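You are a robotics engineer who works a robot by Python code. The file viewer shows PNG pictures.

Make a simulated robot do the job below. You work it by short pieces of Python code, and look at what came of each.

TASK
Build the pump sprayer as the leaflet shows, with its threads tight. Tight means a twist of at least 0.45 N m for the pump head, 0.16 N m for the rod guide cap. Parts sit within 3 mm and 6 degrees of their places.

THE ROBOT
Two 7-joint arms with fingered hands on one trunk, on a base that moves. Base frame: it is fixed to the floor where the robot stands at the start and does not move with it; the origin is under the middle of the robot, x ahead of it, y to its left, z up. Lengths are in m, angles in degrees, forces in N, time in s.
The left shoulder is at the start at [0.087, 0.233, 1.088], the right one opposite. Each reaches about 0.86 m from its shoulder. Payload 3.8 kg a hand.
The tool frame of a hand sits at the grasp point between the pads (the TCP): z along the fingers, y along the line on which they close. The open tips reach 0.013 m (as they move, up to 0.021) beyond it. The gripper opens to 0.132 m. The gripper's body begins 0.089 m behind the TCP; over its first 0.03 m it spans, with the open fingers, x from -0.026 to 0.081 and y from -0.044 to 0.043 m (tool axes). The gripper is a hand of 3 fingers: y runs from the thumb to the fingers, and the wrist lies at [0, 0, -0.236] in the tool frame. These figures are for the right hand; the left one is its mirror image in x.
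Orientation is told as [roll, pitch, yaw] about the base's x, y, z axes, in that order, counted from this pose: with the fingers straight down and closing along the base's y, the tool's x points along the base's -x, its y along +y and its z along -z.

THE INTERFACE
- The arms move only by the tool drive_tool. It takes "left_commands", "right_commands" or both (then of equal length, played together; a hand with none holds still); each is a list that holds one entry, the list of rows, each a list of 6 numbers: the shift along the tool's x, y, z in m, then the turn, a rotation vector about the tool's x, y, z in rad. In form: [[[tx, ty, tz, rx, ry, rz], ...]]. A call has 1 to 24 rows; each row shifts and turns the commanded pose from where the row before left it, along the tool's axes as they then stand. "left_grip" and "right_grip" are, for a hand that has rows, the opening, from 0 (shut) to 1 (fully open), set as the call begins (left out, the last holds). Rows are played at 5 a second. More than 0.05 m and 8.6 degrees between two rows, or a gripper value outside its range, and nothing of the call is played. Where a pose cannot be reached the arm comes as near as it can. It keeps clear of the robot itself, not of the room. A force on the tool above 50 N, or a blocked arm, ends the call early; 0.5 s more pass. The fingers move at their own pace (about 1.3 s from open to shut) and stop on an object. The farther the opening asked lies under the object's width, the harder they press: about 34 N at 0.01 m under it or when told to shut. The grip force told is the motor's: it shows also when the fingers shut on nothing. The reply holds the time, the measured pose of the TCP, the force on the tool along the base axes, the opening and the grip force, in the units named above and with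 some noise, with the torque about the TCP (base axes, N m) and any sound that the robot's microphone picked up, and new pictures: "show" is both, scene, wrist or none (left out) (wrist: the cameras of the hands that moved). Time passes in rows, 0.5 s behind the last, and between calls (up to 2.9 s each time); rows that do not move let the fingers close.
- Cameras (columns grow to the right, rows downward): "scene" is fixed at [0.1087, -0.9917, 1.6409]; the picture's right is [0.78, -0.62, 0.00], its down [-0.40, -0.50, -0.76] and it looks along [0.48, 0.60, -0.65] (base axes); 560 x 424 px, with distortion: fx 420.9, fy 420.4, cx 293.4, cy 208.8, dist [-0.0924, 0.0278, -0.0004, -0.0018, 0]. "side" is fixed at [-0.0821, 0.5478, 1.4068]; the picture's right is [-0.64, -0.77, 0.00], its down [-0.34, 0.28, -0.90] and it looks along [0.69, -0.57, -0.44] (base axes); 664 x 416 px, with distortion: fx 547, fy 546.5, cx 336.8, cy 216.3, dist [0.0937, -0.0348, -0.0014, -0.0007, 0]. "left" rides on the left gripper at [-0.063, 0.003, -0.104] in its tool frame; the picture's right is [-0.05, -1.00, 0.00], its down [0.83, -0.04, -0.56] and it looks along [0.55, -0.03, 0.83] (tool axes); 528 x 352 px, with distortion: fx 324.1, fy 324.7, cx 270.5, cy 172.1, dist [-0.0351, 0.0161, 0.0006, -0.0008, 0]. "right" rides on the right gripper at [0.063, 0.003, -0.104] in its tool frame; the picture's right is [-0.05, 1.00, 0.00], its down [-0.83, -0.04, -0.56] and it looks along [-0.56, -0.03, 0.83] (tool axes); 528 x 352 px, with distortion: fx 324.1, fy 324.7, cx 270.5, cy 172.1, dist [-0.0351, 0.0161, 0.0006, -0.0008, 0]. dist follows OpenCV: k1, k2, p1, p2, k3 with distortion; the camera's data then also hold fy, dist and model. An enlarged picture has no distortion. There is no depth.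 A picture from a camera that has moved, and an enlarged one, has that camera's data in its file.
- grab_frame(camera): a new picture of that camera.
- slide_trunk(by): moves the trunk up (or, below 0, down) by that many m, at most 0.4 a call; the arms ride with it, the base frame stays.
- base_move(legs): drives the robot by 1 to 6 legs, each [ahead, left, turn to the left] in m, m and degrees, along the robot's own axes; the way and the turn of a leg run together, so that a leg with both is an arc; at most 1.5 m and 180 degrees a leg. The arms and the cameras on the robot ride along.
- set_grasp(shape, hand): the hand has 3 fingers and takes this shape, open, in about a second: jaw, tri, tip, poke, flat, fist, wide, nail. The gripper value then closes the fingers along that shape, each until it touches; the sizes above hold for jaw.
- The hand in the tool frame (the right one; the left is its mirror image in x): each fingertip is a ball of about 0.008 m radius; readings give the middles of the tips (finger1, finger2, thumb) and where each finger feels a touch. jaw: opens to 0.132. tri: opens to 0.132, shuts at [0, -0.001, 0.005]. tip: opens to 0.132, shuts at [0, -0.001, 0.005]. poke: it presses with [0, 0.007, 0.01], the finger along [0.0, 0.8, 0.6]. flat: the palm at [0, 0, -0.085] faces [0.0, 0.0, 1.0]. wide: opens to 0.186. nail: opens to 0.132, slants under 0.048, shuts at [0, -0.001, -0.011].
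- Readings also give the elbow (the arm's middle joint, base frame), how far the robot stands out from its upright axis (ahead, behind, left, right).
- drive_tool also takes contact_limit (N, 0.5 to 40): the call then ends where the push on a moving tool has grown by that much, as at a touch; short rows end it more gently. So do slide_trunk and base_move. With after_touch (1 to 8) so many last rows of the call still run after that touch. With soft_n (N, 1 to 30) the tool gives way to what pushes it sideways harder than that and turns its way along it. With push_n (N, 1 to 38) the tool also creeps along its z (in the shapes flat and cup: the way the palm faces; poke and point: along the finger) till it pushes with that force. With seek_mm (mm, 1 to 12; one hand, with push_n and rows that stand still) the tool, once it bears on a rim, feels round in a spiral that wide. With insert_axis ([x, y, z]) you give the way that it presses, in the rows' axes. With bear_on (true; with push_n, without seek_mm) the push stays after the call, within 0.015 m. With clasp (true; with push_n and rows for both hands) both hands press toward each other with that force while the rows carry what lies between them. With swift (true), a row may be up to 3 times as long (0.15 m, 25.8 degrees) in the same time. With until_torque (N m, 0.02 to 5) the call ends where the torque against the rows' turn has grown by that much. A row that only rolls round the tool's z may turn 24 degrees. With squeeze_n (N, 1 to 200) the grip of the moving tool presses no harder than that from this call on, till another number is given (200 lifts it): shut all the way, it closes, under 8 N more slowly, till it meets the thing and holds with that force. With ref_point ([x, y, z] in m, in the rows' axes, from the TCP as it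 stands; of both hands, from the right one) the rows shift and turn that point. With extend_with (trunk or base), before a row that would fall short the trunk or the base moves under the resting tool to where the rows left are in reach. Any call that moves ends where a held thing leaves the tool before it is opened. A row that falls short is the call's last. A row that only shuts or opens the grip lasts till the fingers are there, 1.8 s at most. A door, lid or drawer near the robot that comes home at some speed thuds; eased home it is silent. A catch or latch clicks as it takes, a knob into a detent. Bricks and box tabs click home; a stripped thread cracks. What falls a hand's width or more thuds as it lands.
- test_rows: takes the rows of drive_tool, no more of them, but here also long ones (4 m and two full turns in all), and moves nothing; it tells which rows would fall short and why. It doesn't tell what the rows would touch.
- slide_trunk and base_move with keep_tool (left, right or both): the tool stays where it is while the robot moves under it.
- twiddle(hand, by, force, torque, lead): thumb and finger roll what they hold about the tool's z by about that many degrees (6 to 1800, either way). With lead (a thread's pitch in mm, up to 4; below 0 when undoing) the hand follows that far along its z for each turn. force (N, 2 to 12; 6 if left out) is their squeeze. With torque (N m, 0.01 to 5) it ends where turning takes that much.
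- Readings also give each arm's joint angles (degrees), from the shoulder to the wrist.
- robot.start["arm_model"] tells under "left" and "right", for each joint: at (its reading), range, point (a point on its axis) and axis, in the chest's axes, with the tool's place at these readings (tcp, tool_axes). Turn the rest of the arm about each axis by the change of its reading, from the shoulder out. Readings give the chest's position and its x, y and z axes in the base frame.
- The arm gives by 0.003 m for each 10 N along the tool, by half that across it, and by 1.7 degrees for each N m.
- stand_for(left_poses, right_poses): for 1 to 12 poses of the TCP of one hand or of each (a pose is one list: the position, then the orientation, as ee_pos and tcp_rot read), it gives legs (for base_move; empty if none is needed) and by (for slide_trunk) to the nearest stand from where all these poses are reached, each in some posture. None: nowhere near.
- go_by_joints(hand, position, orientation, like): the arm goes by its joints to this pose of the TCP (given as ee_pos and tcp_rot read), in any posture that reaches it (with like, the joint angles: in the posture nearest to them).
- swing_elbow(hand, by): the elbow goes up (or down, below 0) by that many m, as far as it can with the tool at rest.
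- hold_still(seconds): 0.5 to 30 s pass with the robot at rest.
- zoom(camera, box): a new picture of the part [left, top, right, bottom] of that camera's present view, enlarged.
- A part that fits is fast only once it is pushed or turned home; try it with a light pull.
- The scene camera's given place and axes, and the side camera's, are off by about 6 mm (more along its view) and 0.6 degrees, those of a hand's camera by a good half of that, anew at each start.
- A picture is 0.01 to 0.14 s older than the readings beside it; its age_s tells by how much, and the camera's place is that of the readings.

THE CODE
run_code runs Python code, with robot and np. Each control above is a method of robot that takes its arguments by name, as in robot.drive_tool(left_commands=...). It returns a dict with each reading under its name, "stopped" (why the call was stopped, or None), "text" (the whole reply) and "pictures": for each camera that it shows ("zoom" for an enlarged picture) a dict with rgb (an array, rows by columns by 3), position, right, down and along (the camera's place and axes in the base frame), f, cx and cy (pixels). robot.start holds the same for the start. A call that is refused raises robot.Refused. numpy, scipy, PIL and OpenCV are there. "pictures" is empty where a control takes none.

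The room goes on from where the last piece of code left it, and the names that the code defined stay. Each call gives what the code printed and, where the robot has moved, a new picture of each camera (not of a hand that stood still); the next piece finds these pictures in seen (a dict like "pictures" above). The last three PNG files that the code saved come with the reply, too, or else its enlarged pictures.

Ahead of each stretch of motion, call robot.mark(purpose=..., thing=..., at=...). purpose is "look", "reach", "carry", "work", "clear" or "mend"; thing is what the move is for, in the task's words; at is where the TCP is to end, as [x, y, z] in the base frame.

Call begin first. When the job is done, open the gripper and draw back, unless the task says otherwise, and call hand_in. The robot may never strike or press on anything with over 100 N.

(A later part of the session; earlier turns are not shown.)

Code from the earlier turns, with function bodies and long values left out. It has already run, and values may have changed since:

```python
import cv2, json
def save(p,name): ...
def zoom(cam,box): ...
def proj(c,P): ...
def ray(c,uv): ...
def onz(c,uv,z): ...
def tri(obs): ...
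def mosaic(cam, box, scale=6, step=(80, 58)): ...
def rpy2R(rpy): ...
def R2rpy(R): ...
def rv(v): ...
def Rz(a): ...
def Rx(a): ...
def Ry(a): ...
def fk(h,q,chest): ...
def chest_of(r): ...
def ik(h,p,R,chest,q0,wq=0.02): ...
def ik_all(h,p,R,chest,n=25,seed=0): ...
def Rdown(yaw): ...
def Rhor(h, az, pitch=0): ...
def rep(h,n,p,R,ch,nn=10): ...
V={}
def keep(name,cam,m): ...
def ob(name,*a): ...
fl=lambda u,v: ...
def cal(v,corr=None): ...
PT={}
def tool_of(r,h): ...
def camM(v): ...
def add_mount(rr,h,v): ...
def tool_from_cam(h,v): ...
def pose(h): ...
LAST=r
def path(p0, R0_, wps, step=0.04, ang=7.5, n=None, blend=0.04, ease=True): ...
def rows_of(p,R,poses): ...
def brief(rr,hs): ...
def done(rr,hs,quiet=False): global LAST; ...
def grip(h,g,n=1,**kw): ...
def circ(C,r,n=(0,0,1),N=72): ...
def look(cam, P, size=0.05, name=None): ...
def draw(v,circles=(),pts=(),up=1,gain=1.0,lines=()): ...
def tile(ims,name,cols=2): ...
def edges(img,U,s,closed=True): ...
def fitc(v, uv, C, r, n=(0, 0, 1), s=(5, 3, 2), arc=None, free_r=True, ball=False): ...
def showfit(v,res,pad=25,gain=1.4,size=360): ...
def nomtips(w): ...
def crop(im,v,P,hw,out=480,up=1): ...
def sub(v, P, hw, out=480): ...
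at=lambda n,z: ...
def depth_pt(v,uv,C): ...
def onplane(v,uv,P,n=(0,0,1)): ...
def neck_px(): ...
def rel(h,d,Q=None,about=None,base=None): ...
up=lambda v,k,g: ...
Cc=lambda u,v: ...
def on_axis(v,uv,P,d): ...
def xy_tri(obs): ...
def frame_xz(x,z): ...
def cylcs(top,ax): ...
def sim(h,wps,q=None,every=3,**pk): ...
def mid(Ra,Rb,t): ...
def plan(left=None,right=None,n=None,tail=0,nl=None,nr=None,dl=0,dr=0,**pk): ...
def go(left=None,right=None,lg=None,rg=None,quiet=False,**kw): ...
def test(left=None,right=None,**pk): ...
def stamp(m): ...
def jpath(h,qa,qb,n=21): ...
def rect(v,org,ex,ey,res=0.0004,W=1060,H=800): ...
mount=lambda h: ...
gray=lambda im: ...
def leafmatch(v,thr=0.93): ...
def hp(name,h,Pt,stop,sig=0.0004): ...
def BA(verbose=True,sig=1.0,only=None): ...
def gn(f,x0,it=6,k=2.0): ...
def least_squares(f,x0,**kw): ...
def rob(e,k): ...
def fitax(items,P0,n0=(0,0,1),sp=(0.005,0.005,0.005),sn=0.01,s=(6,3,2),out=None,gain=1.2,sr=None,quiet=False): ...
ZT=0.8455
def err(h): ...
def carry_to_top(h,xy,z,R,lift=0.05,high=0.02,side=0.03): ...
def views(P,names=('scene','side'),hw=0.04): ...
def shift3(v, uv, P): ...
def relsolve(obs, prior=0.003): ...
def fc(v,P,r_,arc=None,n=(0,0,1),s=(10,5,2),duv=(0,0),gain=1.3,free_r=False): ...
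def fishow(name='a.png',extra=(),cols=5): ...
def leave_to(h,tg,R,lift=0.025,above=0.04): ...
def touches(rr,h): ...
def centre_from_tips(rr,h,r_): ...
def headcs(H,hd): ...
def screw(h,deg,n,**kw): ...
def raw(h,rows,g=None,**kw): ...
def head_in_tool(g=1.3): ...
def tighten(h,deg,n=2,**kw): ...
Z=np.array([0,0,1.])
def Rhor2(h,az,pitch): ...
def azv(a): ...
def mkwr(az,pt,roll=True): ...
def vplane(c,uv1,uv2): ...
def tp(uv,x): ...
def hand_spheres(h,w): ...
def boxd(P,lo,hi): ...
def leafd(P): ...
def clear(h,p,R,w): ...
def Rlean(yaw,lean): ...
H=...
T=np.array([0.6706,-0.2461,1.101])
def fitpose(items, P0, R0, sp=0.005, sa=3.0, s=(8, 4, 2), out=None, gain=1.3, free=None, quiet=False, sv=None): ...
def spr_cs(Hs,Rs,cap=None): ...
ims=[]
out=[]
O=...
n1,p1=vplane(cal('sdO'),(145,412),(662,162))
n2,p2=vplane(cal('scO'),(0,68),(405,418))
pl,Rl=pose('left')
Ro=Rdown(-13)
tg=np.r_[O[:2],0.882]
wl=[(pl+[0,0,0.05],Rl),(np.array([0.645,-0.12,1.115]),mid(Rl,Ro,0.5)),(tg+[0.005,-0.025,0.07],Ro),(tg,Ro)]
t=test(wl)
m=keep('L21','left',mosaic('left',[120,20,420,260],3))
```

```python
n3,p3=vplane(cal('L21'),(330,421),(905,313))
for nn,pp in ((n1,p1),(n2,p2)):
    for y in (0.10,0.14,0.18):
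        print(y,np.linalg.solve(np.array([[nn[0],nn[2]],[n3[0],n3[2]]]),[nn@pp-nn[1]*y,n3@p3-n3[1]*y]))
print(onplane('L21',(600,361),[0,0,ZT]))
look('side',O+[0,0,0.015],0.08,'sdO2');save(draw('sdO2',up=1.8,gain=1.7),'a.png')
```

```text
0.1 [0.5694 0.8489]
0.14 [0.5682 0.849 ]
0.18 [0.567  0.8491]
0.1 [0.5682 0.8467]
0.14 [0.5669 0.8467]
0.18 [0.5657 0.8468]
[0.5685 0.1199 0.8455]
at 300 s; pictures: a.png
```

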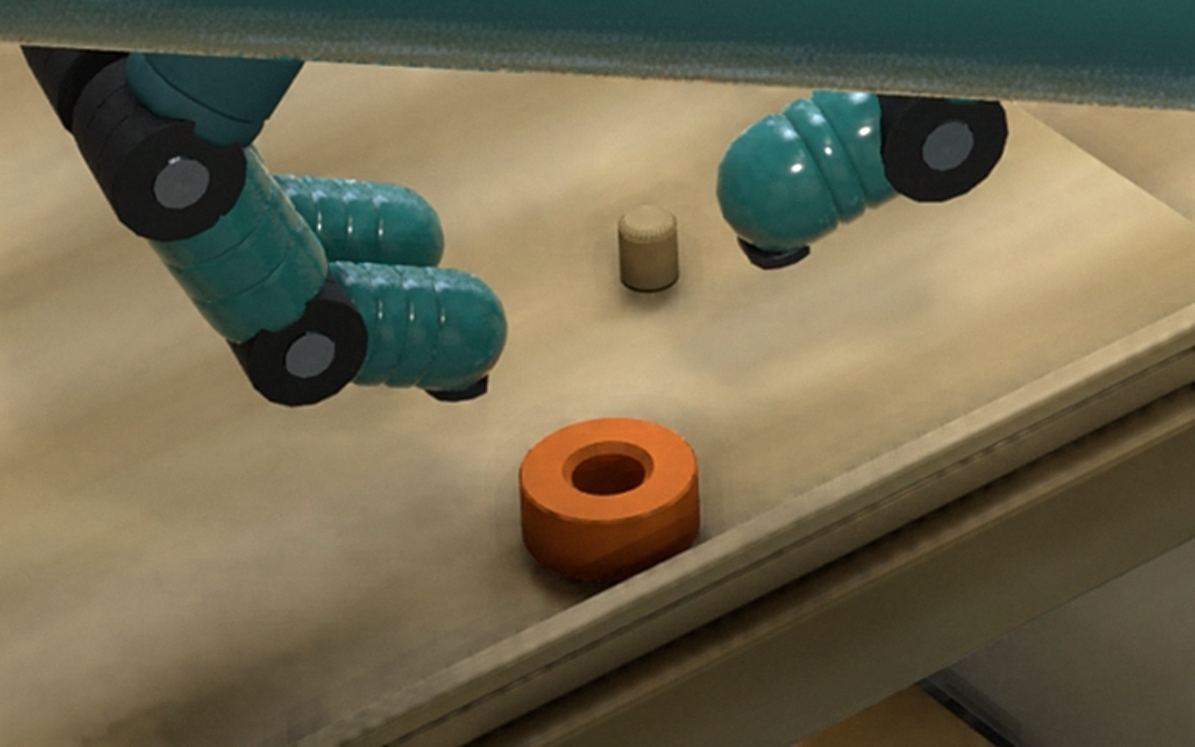

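```python
tg=np.r_[O[:2]+[0.001,-0.0003],0.851]
rr=go([(tg,Ro)],n=3)
rr=raw('left',[[0]*6]*3,push_n=3)
keep('L21','left',mosaic('left',[150,80,400,260],3));look('side',O+[0,0,0.005],0.06,'sdO2')
tile([draw('L21',gain=1.5),draw('sdO2',up=1.3,gain=1.7)],'a.png')
```

```text
t 301.3 stopped: None
  left p [0.5838 0.1426 0.854 ] rpy [ -0.1   0.1 -13.2] F [1.1, 0.2, 0.1] M [0.0, 0.02, -0.01] w 0.0335 gf 0.1 q [108.6, 101.0, -82.8, 138.1, -83.1, 77.0, -42.3]
   tips [[-0.0118, 0.026, -0.0106], [0.0117, 0.0248, -0.011], [0.0002, -0.0264, -0.0117]]
  | right_touch: [[0.0107, 0.0591, 0.0019], [-0.0118, 0.0583, 0.0031], [0.0007, -0.0585, 0.0048]]
  | left joints allow a turn about the tool's z of: [130.0, -210.0]
t 302.2 stopped: None
  left p [0.5834 0.1405 0.8507] rpy [ -0.1   0.1 -13.1] F [-0.7, -1.5, -0.2] M [0.01, 0.02, 0.0] w 0.0335 gf 0.0 q [108.2, 100.9, -83.0, 138.1, -83.6, 76.6, -42.1]
   tips [[-0.0118, 0.026, -0.0106], [0.0117, 0.0248, -0.011], [0.0002, -0.0264, -0.0117]]
  | left_mean force: [0.0, 0.0, 0.39]
  | right_mean force: [0.12, -0.05, 0.33]
  | right_touch: [[0.0112, 0.0584, 0.0009], [-0.0126, 0.0589, 0.003], [0.0006, -0.0588, 0.005]]
  | left joints allow a turn about the tool's z of: [130.0, -210.0]
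at 302 s; pictures: scene, left, side, a.png
```

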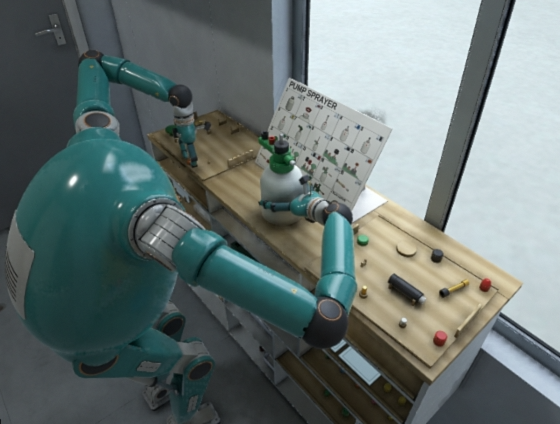

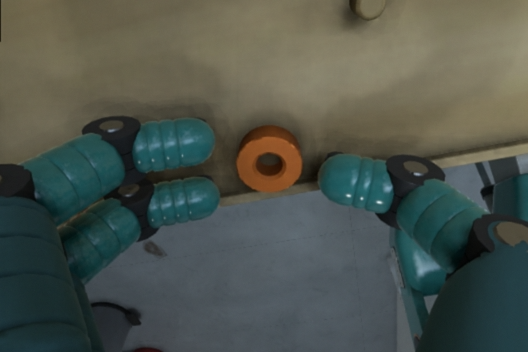

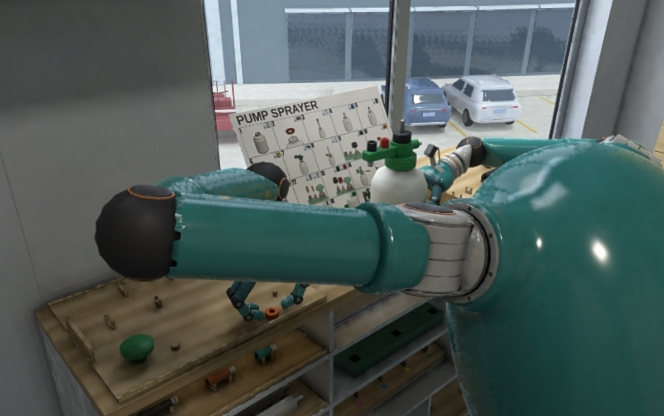

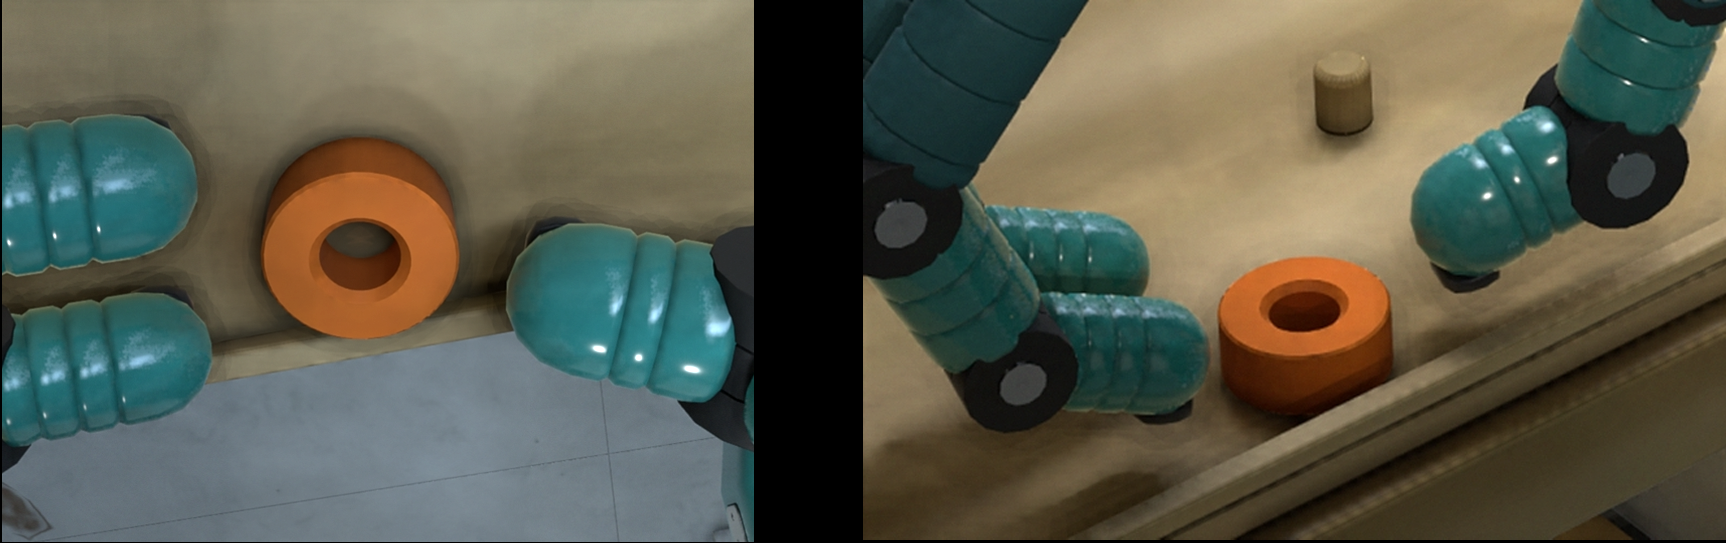

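```python
rr=raw('left',[[0,0,0.002,0,0,0]]+[[0]*6]*5,push_n=3)
keep('L21','left',mosaic('left',[150,80,400,260],3));look('side',O+[0,0,0.005],0.06,'sdO2')
tile([draw('L21',gain=1.5),draw('sdO2',up=1.3,gain=1.7)],'a.png')
```

```text
t 303.7 stopped: None
  left p [0.5838 0.1409 0.8441] rpy [ -0.1   0.1 -13.2] F [0.2, 0.2, 0.8] M [0.01, -0.03, 0.0] w 0.0335 gf 0.0 q [107.1, 100.4, -83.5, 138.1, -84.9, 75.6, -41.8]
   tips [[-0.0118, 0.026, -0.0106], [0.0117, 0.0248, -0.011], [0.0002, -0.0264, -0.0117]]
  | left_mean force: [0.26, 0.16, -0.5]
  | left_touch: [[-0.0123, 0.0215, -0.0025], -, -]
  | right_mean force: [0.08, 0.0, 0.0]
  | right_touch: [[0.0111, 0.0588, 0.0017], [-0.0116, 0.0589, 0.0033], [0.0, -0.059, 0.0051]]
  | left joints allow a turn about the tool's z of: [130.0, -210.0]
at 304 s; pictures: scene, left, side, a.png
```

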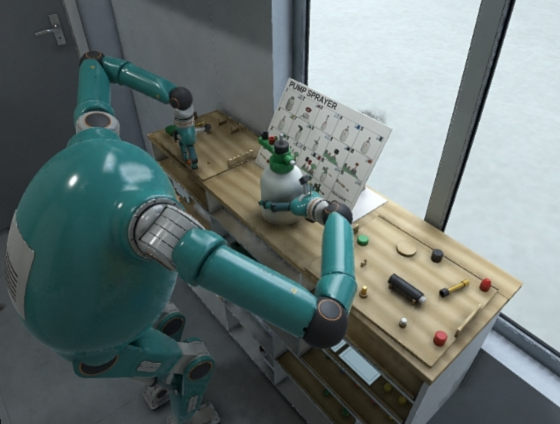

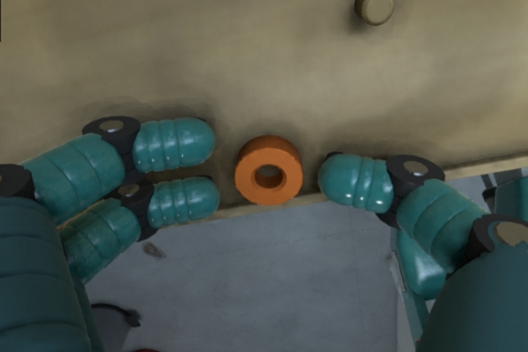

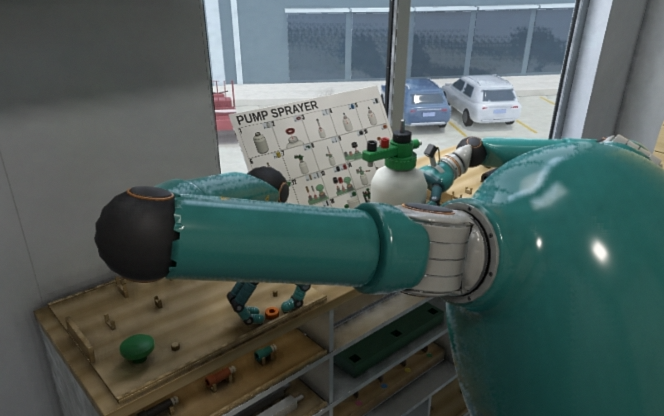

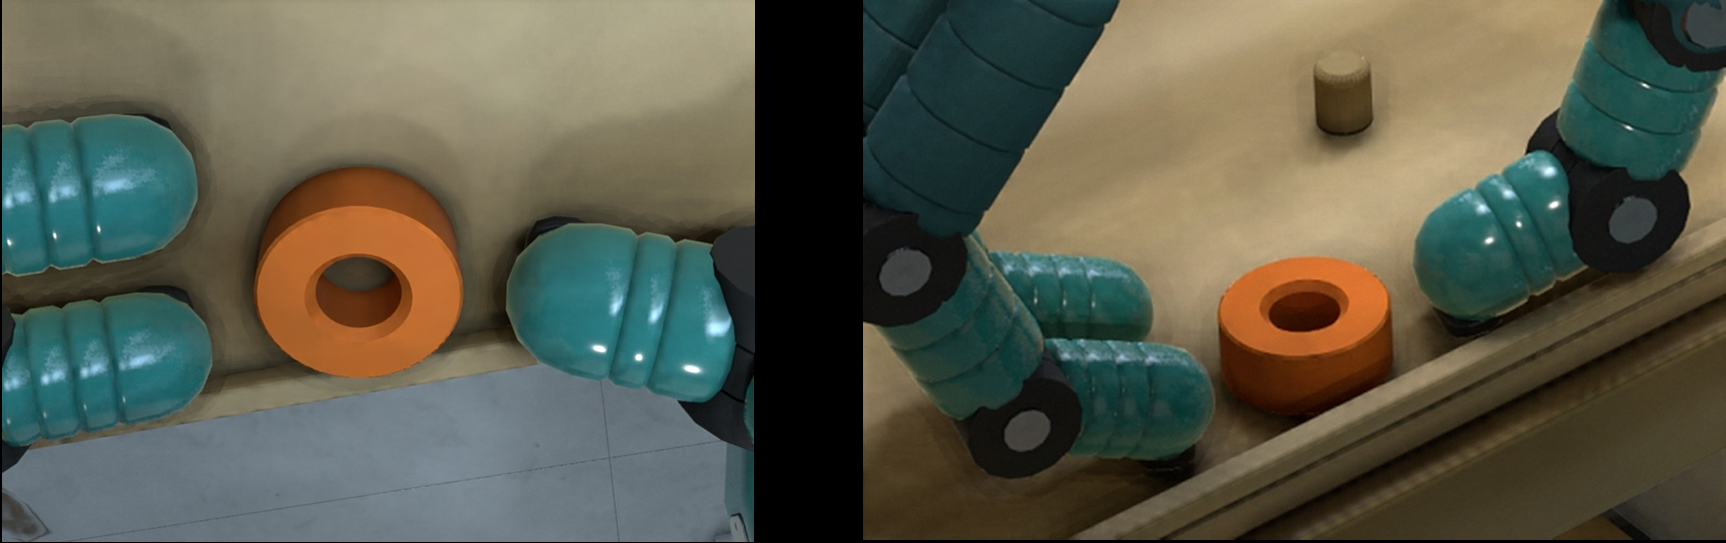

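```python
rr=grip('left',0,squeeze_n=5,push_n=3)
robot.mark(purpose='carry',thing='buffer ring',at=[0.671,-0.246,1.076])
if len(touches(rr,'left'))>=2:
    rr=raw('left',[[0,0,-0.008,0,0,0]]*3)
keep('L21','left',mosaic('left',[150,80,400,260],3));look('side',pose('left')[0]+[0,0,0.005],0.06,'sdO2')
tile([draw('L21',gain=1.5),draw('sdO2',up=1.3,gain=1.7)],'a.png')
```

```text
t 305.0 stopped: None
  left p [0.5839 0.1426 0.8435] rpy [  0.   -0.1 -13.2] F [0.9, -0.1, 3.2] M [0.01, 0.0, -0.03] w 0.0163 gf 5.3 q [107.0, 100.5, -83.5, 138.2, -85.2, 75.5, -41.7]
   tips [[-0.0119, 0.0145, -0.0116], [0.0122, 0.0149, -0.0107], [-0.0003, -0.0199, -0.0117]]
  | left_touch: [[-0.0109, 0.0108, -0.0057], [0.0102, 0.0123, -0.0067], [0.0006, -0.0148, -0.0082]]
  | right_touch: [[0.0112, 0.0594, 0.0026], [-0.0115, 0.0583, 0.0031], [0.0003, -0.0593, 0.0057]]
  | left joints allow a turn about the tool's z of: [130.0, -210.0]
t 306.0 stopped: None
  left p [0.5851 0.1414 0.8656] rpy [  0.1   0.1 -13.1] F [0.7, 0.1, -0.3] M [0.01, 0.01, 0.02] w 0.0156 gf 5.0 q [109.2, 101.4, -81.0, 137.7, -81.1, 78.6, -42.8]
   tips [[-0.0119, 0.0145, -0.0116], [0.0122, 0.0149, -0.0107], [0.0001, -0.0176, -0.0114]]
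  | left_touch: [[-0.0073, 0.0095, -0.0075], [0.0073, 0.0103, -0.0092], [0.0004, -0.011, -0.0124]]
  | right_touch: [[0.0114, 0.0593, 0.002], [-0.0121, 0.0583, 0.0034], [-0.0006, -0.0591, 0.0049]]
  | left joints allow a turn about the tool's z of: [130.0, -210.0]
at 306 s; pictures: scene, left, side, a.png
```

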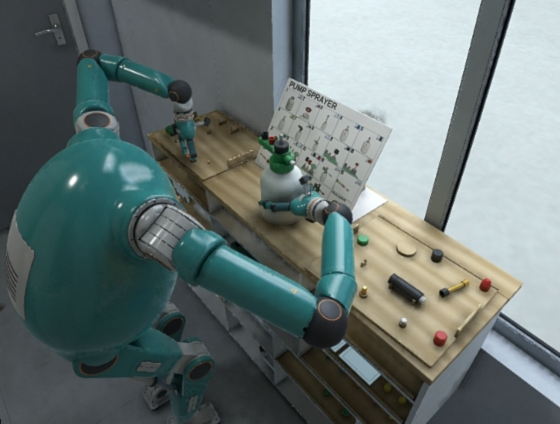

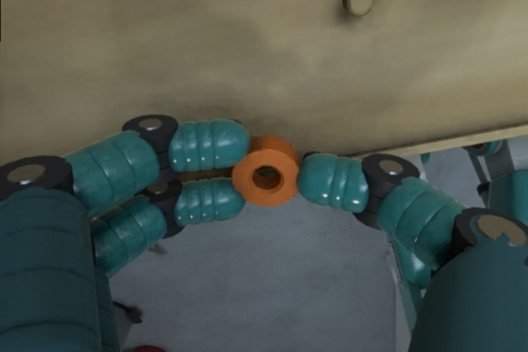

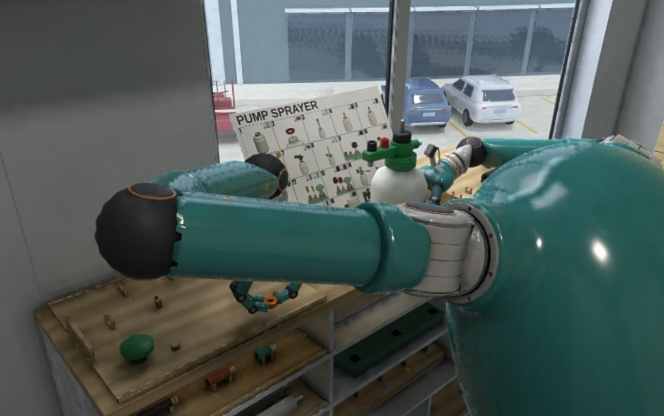

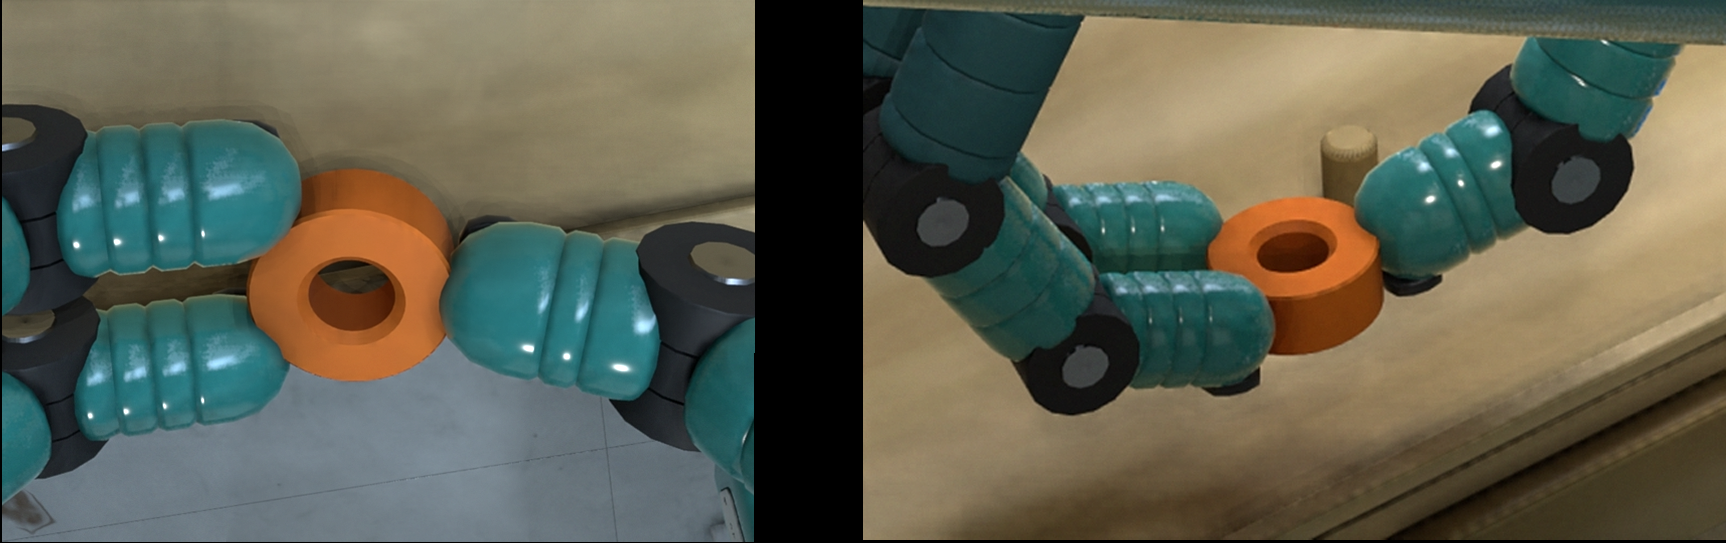

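```python
pl,Rl=pose('left')
Oc,_=fitax([('L21',0,0.0062,None),('L21',0,0.012,[(60,120),(240,300)]),('sdO2',0,0.0062,None),('sdO2',0,0.012,(70,130))],pl+Rl@np.array([0.0005,0.0005,-0.0125]),s=(10,5,2),sr=0.0004)
ring_t=Rl.T@(Oc-pl);print(ring_t)
Rp=Rdown(45);tg=T+[0,0,0.015]-Rp@ring_t
wl=[(pl+[0.005,-0.01,0.08],Rl),(np.array([0.63,-0.02,1.09]),mid(Rl,Rp,0.55)),(tg+[-0.008,0.09,0.016],Rp),(tg+[0,0.015,0.014],Rp),(tg,Rp)]
t=test(wl)
if 'every row' in t['text']: rr=go(wl)
pl,Rl=pose('left');C=pl+Rl@ring_t;print(C)
look('scene',H+[0,0,0.025],0.05,'sc14');keep('L22','left',mosaic('left',[190,40,350,215],4))
Cg=H+[0,0,0.0065]
cs=[(Cg,0.0183),(T-0.002*Z,0.0045),(C,0.012),(C,0.0062),(C-0.01*Z,0.012)]
tile([draw('sc14',cs,up=1.6,gain=1.4),draw('L22',cs,gain=1.2)],'a.png')
```

```text
fit [0.5834 0.1424 0.8778] axis [-0.  0.  1.] tilt 0.0 err [0.34, 1.3, 1.53, 0.25] ('dr', array([ 0., -0.,  0., -0.]))
[ 0.0018  0.0006 -0.0123]
15 rows; every row is in reach
left fingertips at the last pose, as now bent (base frame): [[0.67, -0.226, 1.115], [0.652, -0.242, 1.115], [0.684, -0.257, 1.116]]
t 309.5 stopped: None
  left p [ 0.6718 -0.2452  1.1039] rpy [ 0.1  0.1 45.1] F [-0.3, -0.4, 0.0] M [0.02, 0.01, 0.0] w 0.0155 gf 5.0 q [150.0, 27.8, -80.0, 67.4, -58.1, 101.1, 30.4]
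   tips [[-0.0119, 0.0145, -0.0116], [0.0122, 0.0149, -0.0107], [0.0001, -0.0176, -0.0114]]
  | left_touch: [[-0.007, 0.0094, -0.0079], [0.008, 0.0105, -0.0094], [0.0001, -0.0105, -0.0121]]
  | right_touch: [[0.0109, 0.0585, 0.0024], [-0.0125, 0.0595, 0.0034], [-0.0005, -0.0597, 0.0044]]
  | left joints allow a turn about the tool's z of: [200.0, -150.0]
[ 0.6701 -0.246   1.1162]
at 309 s; pictures: scene, left, side, a.png
```

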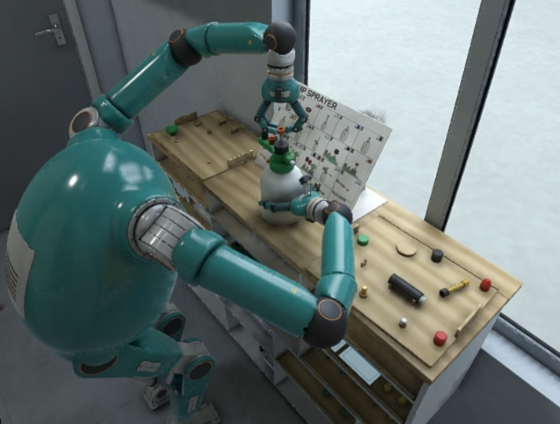

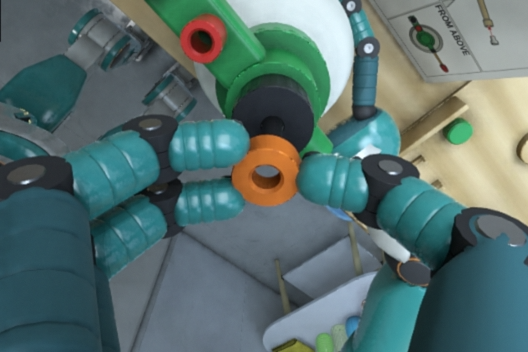

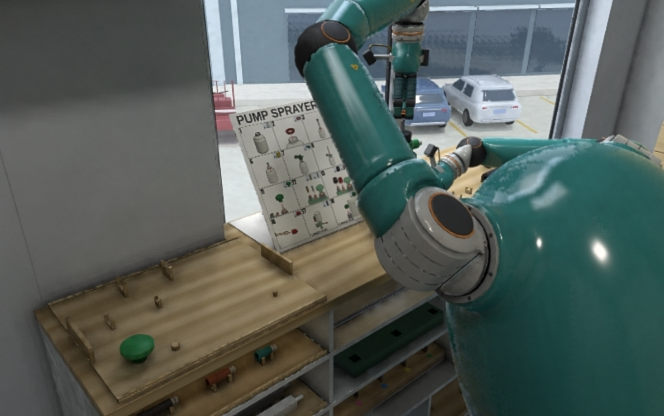

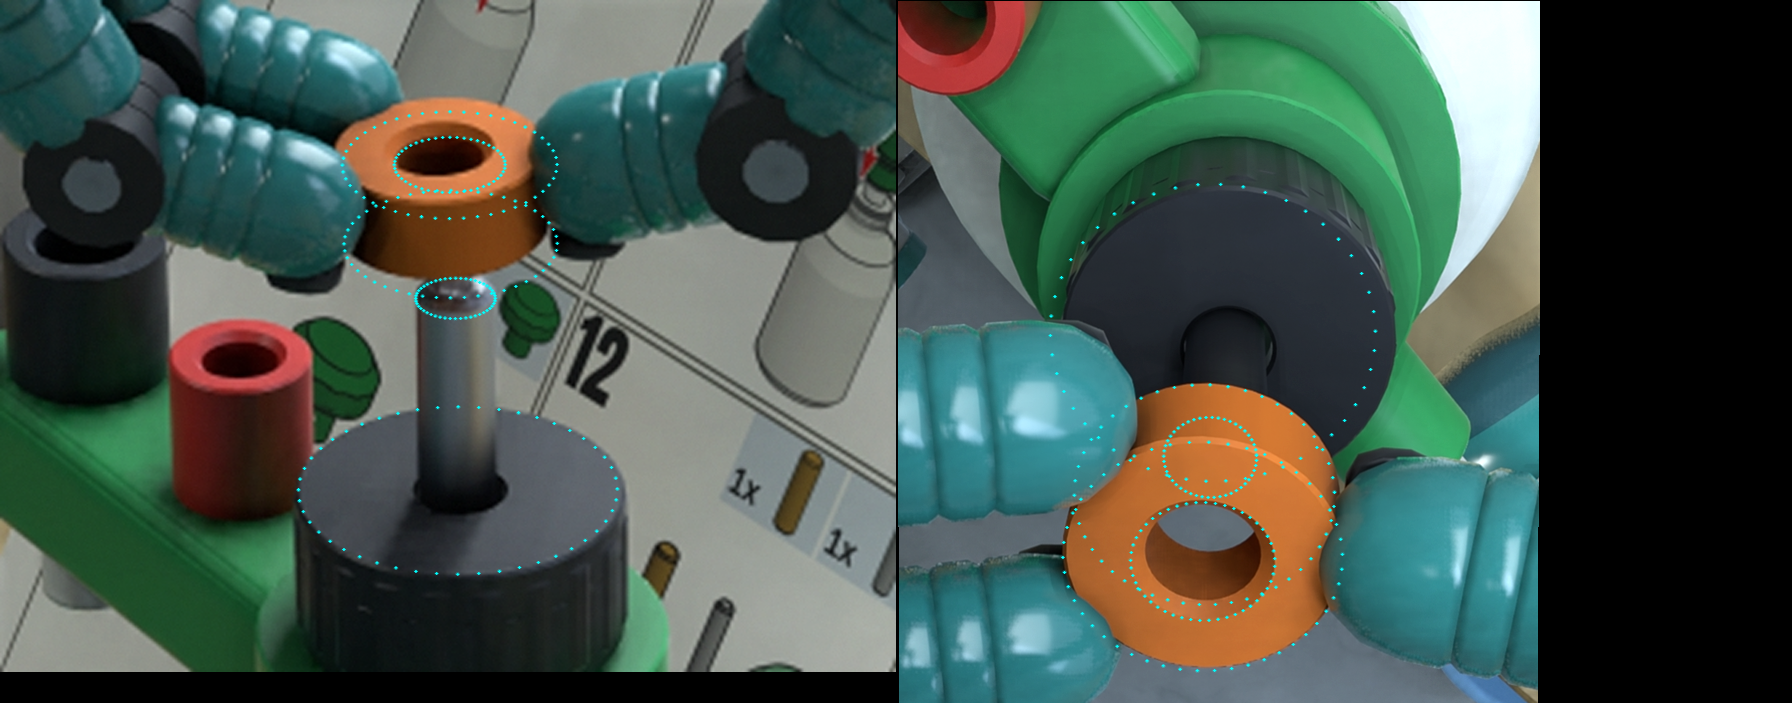

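```python
p0=pose('left');w1=rel('left',[0.0009,-0.0017,-0.002])
rows=rows_of(*p0,[w1]+[(w1[0]+[0,0,-0.0045*k],w1[1]) for k in range(1,8)])
rr=raw('left',rows,contact_limit=2)
look('scene',H+[0,0,0.02],0.05,'sc14');keep('L22','left',mosaic('left',[190,80,350,235],4))
tile([draw('sc14',up=1.4,gain=1.4),draw('L22',gain=1.2)],'a.png')
```

```text
t 311.9 stopped: stopped in row 8 (left hand): the force on the tool changed by as much as was asked; the commanded pose now lies on the row's line, as far along as the tool got
  left p [ 0.6719 -0.2472  1.0709] rpy [-0.1  0.2 45.1] F [-0.1, 0.1, 1.0] M [0.0, -0.01, -0.02] w 0.0155 gf 4.9 q [147.2, 28.6, -80.8, 72.4, -59.8, 97.2, 32.5]
   tips [[-0.0119, 0.0145, -0.0116], [0.0122, 0.0149, -0.0107], [-0.0002, -0.0192, -0.011]]
  | left_touch: [[-0.0071, 0.0086, -0.0077], [0.0081, 0.0083, -0.0075], [-0.0011, -0.013, -0.0094]]
  | right_touch: [[0.0107, 0.0586, 0.002], [-0.0114, 0.0587, 0.0025], [0.0001, -0.06, 0.004]]
  | left joints allow a turn about the tool's z of: [210.0, -150.0]
  | stopped in row 8 (left hand): the force on the tool changed by as much as was asked; the commanded pose now lies on the row's line, as far along as the tool got
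at 312 s; pictures: scene, left, side, a.png
```

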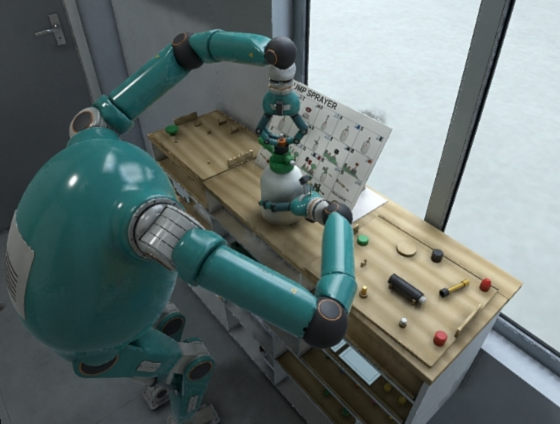

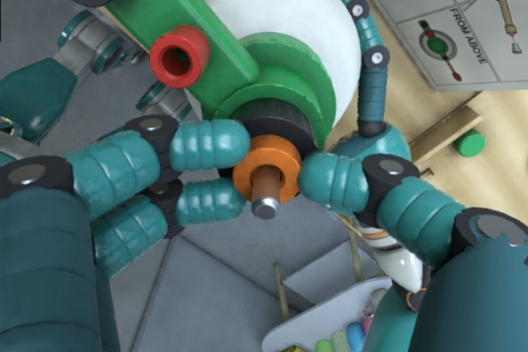

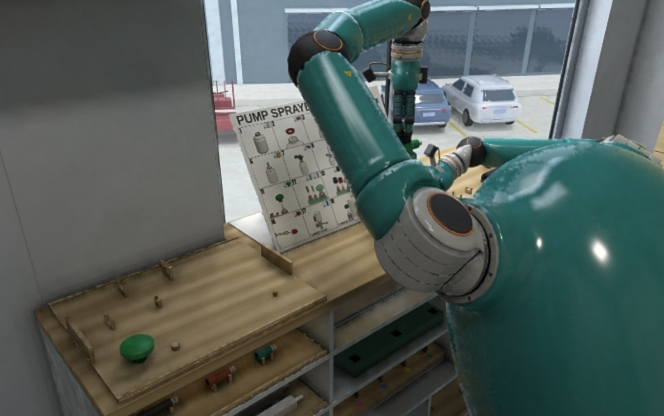

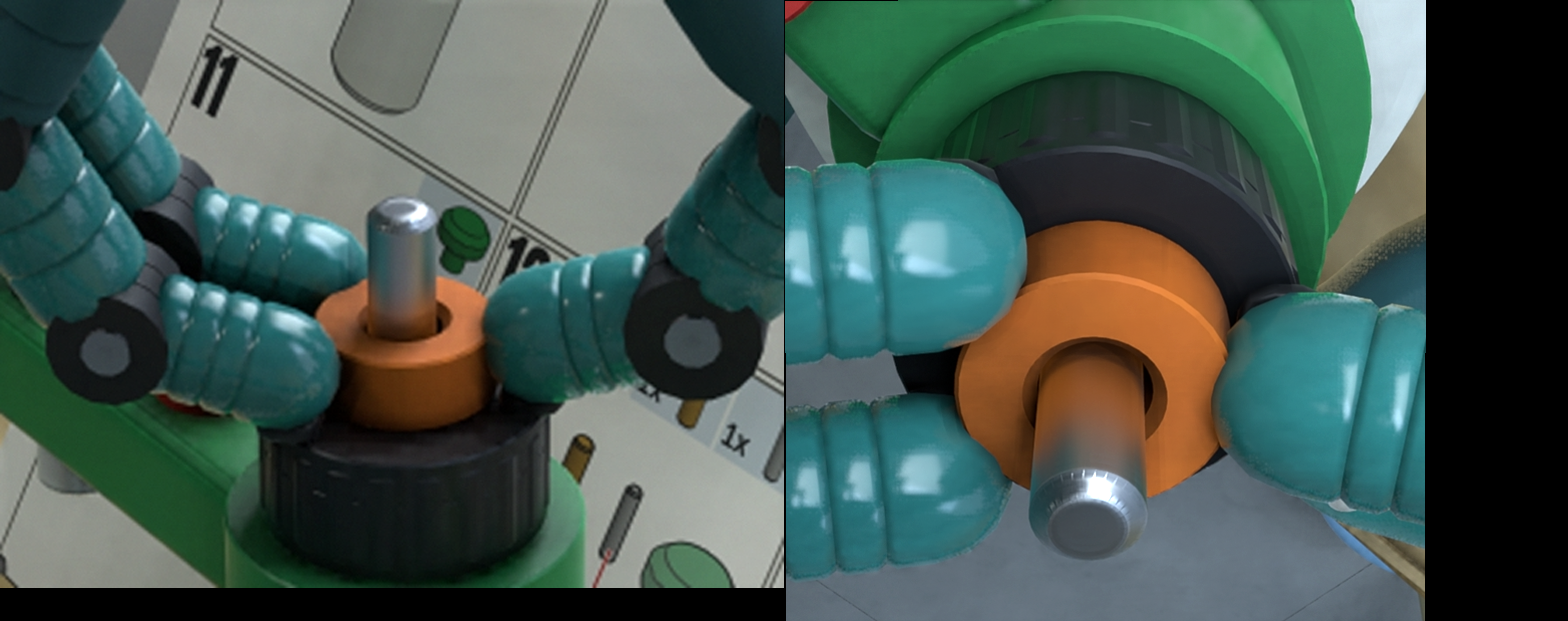

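```python
look('side',[0.62,0.356,0.865],0.055,'sdK');look('scene',[0.62,0.356,0.865],0.075,'scK')
K=np.array([0.6195,0.356,0.8715])
cs=[(K,0.027),(K-0.007*Z,0.027),(np.r_[K[:2],ZT],0.0115)]
tile([draw('sdK',cs,up=1.3,gain=1.6),draw('scK',cs,up=1.3,gain=1.6)],'a.png')
```

```text
at 312 s; pictures: a.png
```

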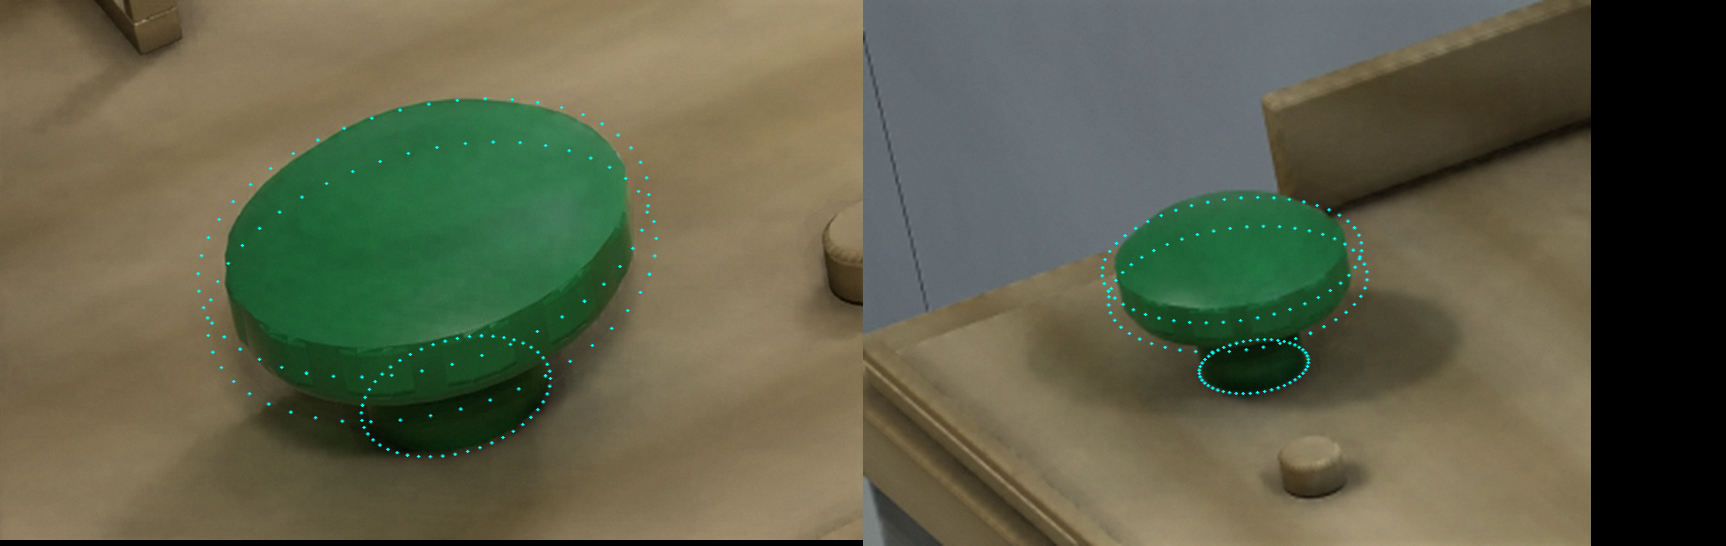

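```python
K=np.array([0.6195,0.356,0.8735])
robot.mark(purpose='reach',thing='knob',at=[0.6195,0.356,0.8735])
rr=grip('left',0.033/0.132)
pl,Rl=pose('left');Rk=Rdown(45);tg=K+[0,0,0.035]
wl=[(pl+[0,0,0.05],Rl),(np.array([0.665,-0.14,1.115]),Rl),(tg+[0.015,-0.05,0.07],Rk),(tg,Rk)]
t=test(wl)
if 'every row' in t['text']:
    rr=go(wl);rr=done(robot.set_grasp(shape='jaw',hand='left'),['left'],True)
m=keep('L23','left',mosaic('left',[150,0,390,220],3))
look('scene',H+[0,0,0.015],0.05,'sc15');look('side',H+[0,0,0.015],0.05,'sd19')
cs=[(H+0.0065*Z,0.0183),(T-0.002*Z,0.0045),(H+0.0165*Z,0.012)]
tile([draw(m,[(K,0.024)],gain=1.5),draw('sc15',cs,gain=1.4),draw('sd19',cs,gain=1.4)],'a.png',3)
```

```text
t 313.3 stopped: None
  left p [ 0.672  -0.2473  1.0704] rpy [-0.   0.2 45.1] F [-0.2, 0.1, -0.3] M [0.01, -0.02, 0.01] w 0.0328 gf 0.1 q [147.2, 28.5, -80.8, 72.4, -59.8, 97.2, 32.5]
   tips [[-0.0121, 0.0235, -0.011], [0.0122, 0.0245, -0.0107], [0.0, -0.0259, -0.0113]]
  | left_mean force: [0.03, 0.2, 0.79]
  | right_mean force: [-0.01, 0.1, 0.38]
  | right_touch: [[0.0106, 0.0589, 0.0015], [-0.0122, 0.0589, 0.0029], [0.0001, -0.0598, 0.0033]]
  | left joints allow a turn about the tool's z of: [210.0, -150.0]
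19 rows; every row is in reach
left fingertips at the last pose, as now bent (base frame): [[0.611, 0.383, 0.921], [0.594, 0.366, 0.921], [0.638, 0.339, 0.922]]
t 317.7 stopped: None
  left p [0.62   0.3574 0.9097] rpy [-0.1 -0.1 45.1] F [-0.8, 0.6, 0.0] M [0.03, 0.01, 0.02] w 0.0334 gf 0.0 q [111.4, 118.2, -87.2, 107.2, -74.7, 84.2, -32.2]
   tips [[-0.0121, 0.0235, -0.011], [0.0128, 0.0251, -0.011], [0.0012, -0.0244, -0.0124]]
  | right_touch: [[0.0118, 0.0589, 0.0024], [-0.0121, 0.0598, 0.0028], [-0.0001, -0.0598, 0.0038]]
  | left joints allow a turn about the tool's z of: [140.0, -200.0]
at 319 s; pictures: scene, left, side
```

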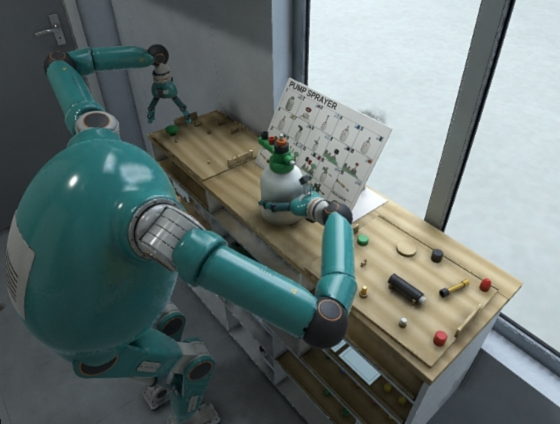

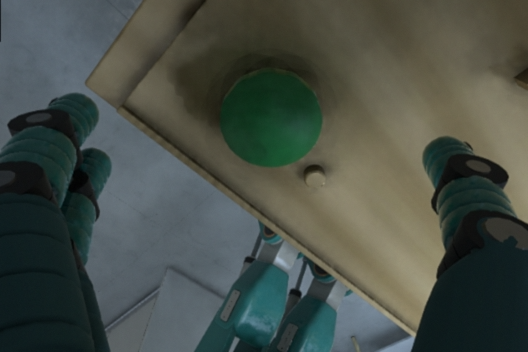

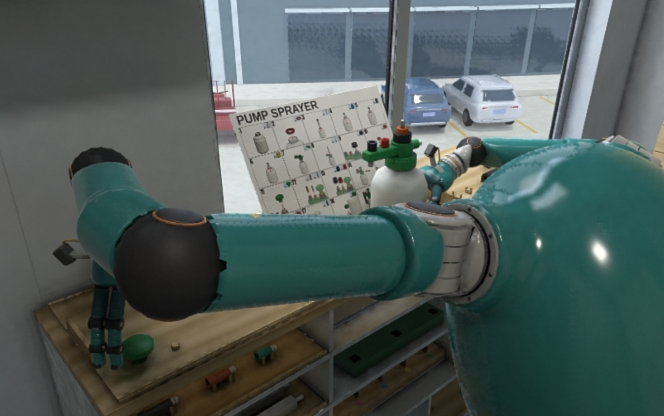

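```python
tile([draw('L23',[(K,0.024)],gain=1.5),draw('sc15',cs,gain=1.4),draw('sd19',cs,gain=1.4)],'b.png',3)
```

```text
at 319 s; pictures: none, as the robot has not moved
```

```python
tile([draw('sc15',cs,gain=1.4),draw('sd19',cs,gain=1.4)],'b.png',2);save(draw('L23',[(K,0.024)],gain=1.5),'a.png')
```

```text
at 319 s; pictures: b.png, a.png
```

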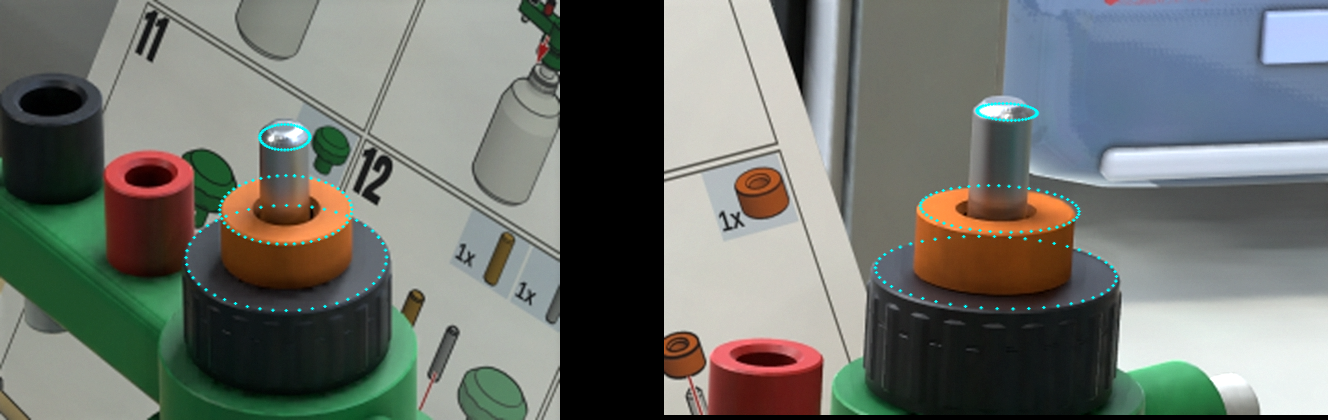

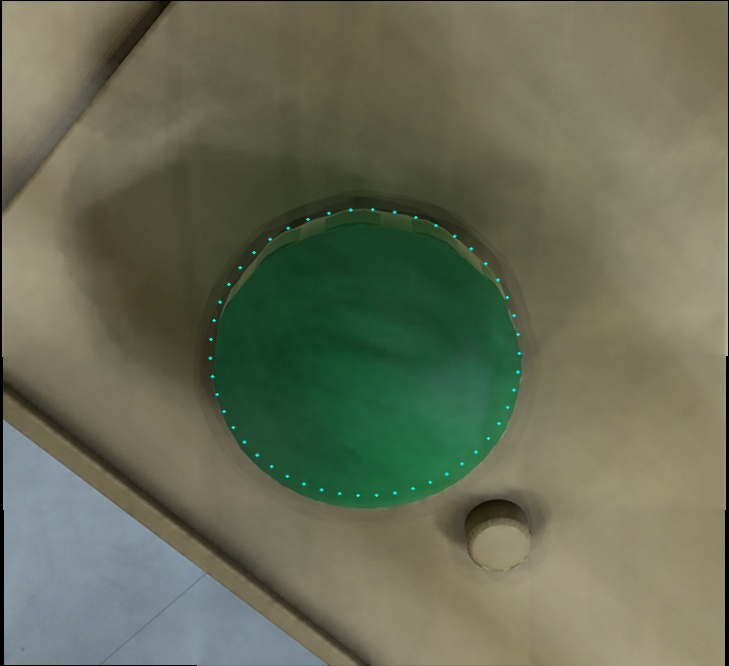

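```python
T=np.array([0.6710,-0.2456,1.101])
tg=K+0.0013*azv(225)-0.001*Rk[:,1];tg[2]=0.8738
rr=go([(tg,Rk)],n=4,lg=0.062/0.132)
look('side',K,0.07,'sdK');pl,Rl=pose('left');c=cal('sdK')
tips=[pl+Rl@np.array(t) for t in LAST['left_fingertips']];print(np.round(tips,4))
cs=[(t,r_,ray(c,proj(c,t)[0])) for t,r_ in zip(tips,(0.0076,0.0076,0.0086))]+[(K,0.024)]
save(draw('sdK',cs,up=1.5,gain=1.6),'a.png')
```

```text
t 319.8 stopped: None
  left p [0.62   0.3546 0.8728] rpy [ 0.  -0.2 45.1] F [-0.5, -0.1, -0.1] M [0.01, 0.01, -0.02] w 0.0775 gf 0.2 q [107.7, 117.4, -90.0, 109.0, -76.3, 77.5, -31.2]
   tips [[-0.0113, 0.0425, 0.0047], [0.0112, 0.0426, 0.0046], [-0.0001, -0.0498, 0.0048]]
  | right_touch: [[0.0103, 0.0595, 0.002], [-0.0118, 0.0587, 0.0024], [-0.0005, -0.0601, 0.0033]]
  | left joints allow a turn about the tool's z of: [140.0, -200.0]
[[0.5979 0.3927 0.8681]
 [0.582  0.3768 0.8681]
 [0.6554 0.3196 0.8679]]
at 320 s; pictures: scene, left, side, a.png
```

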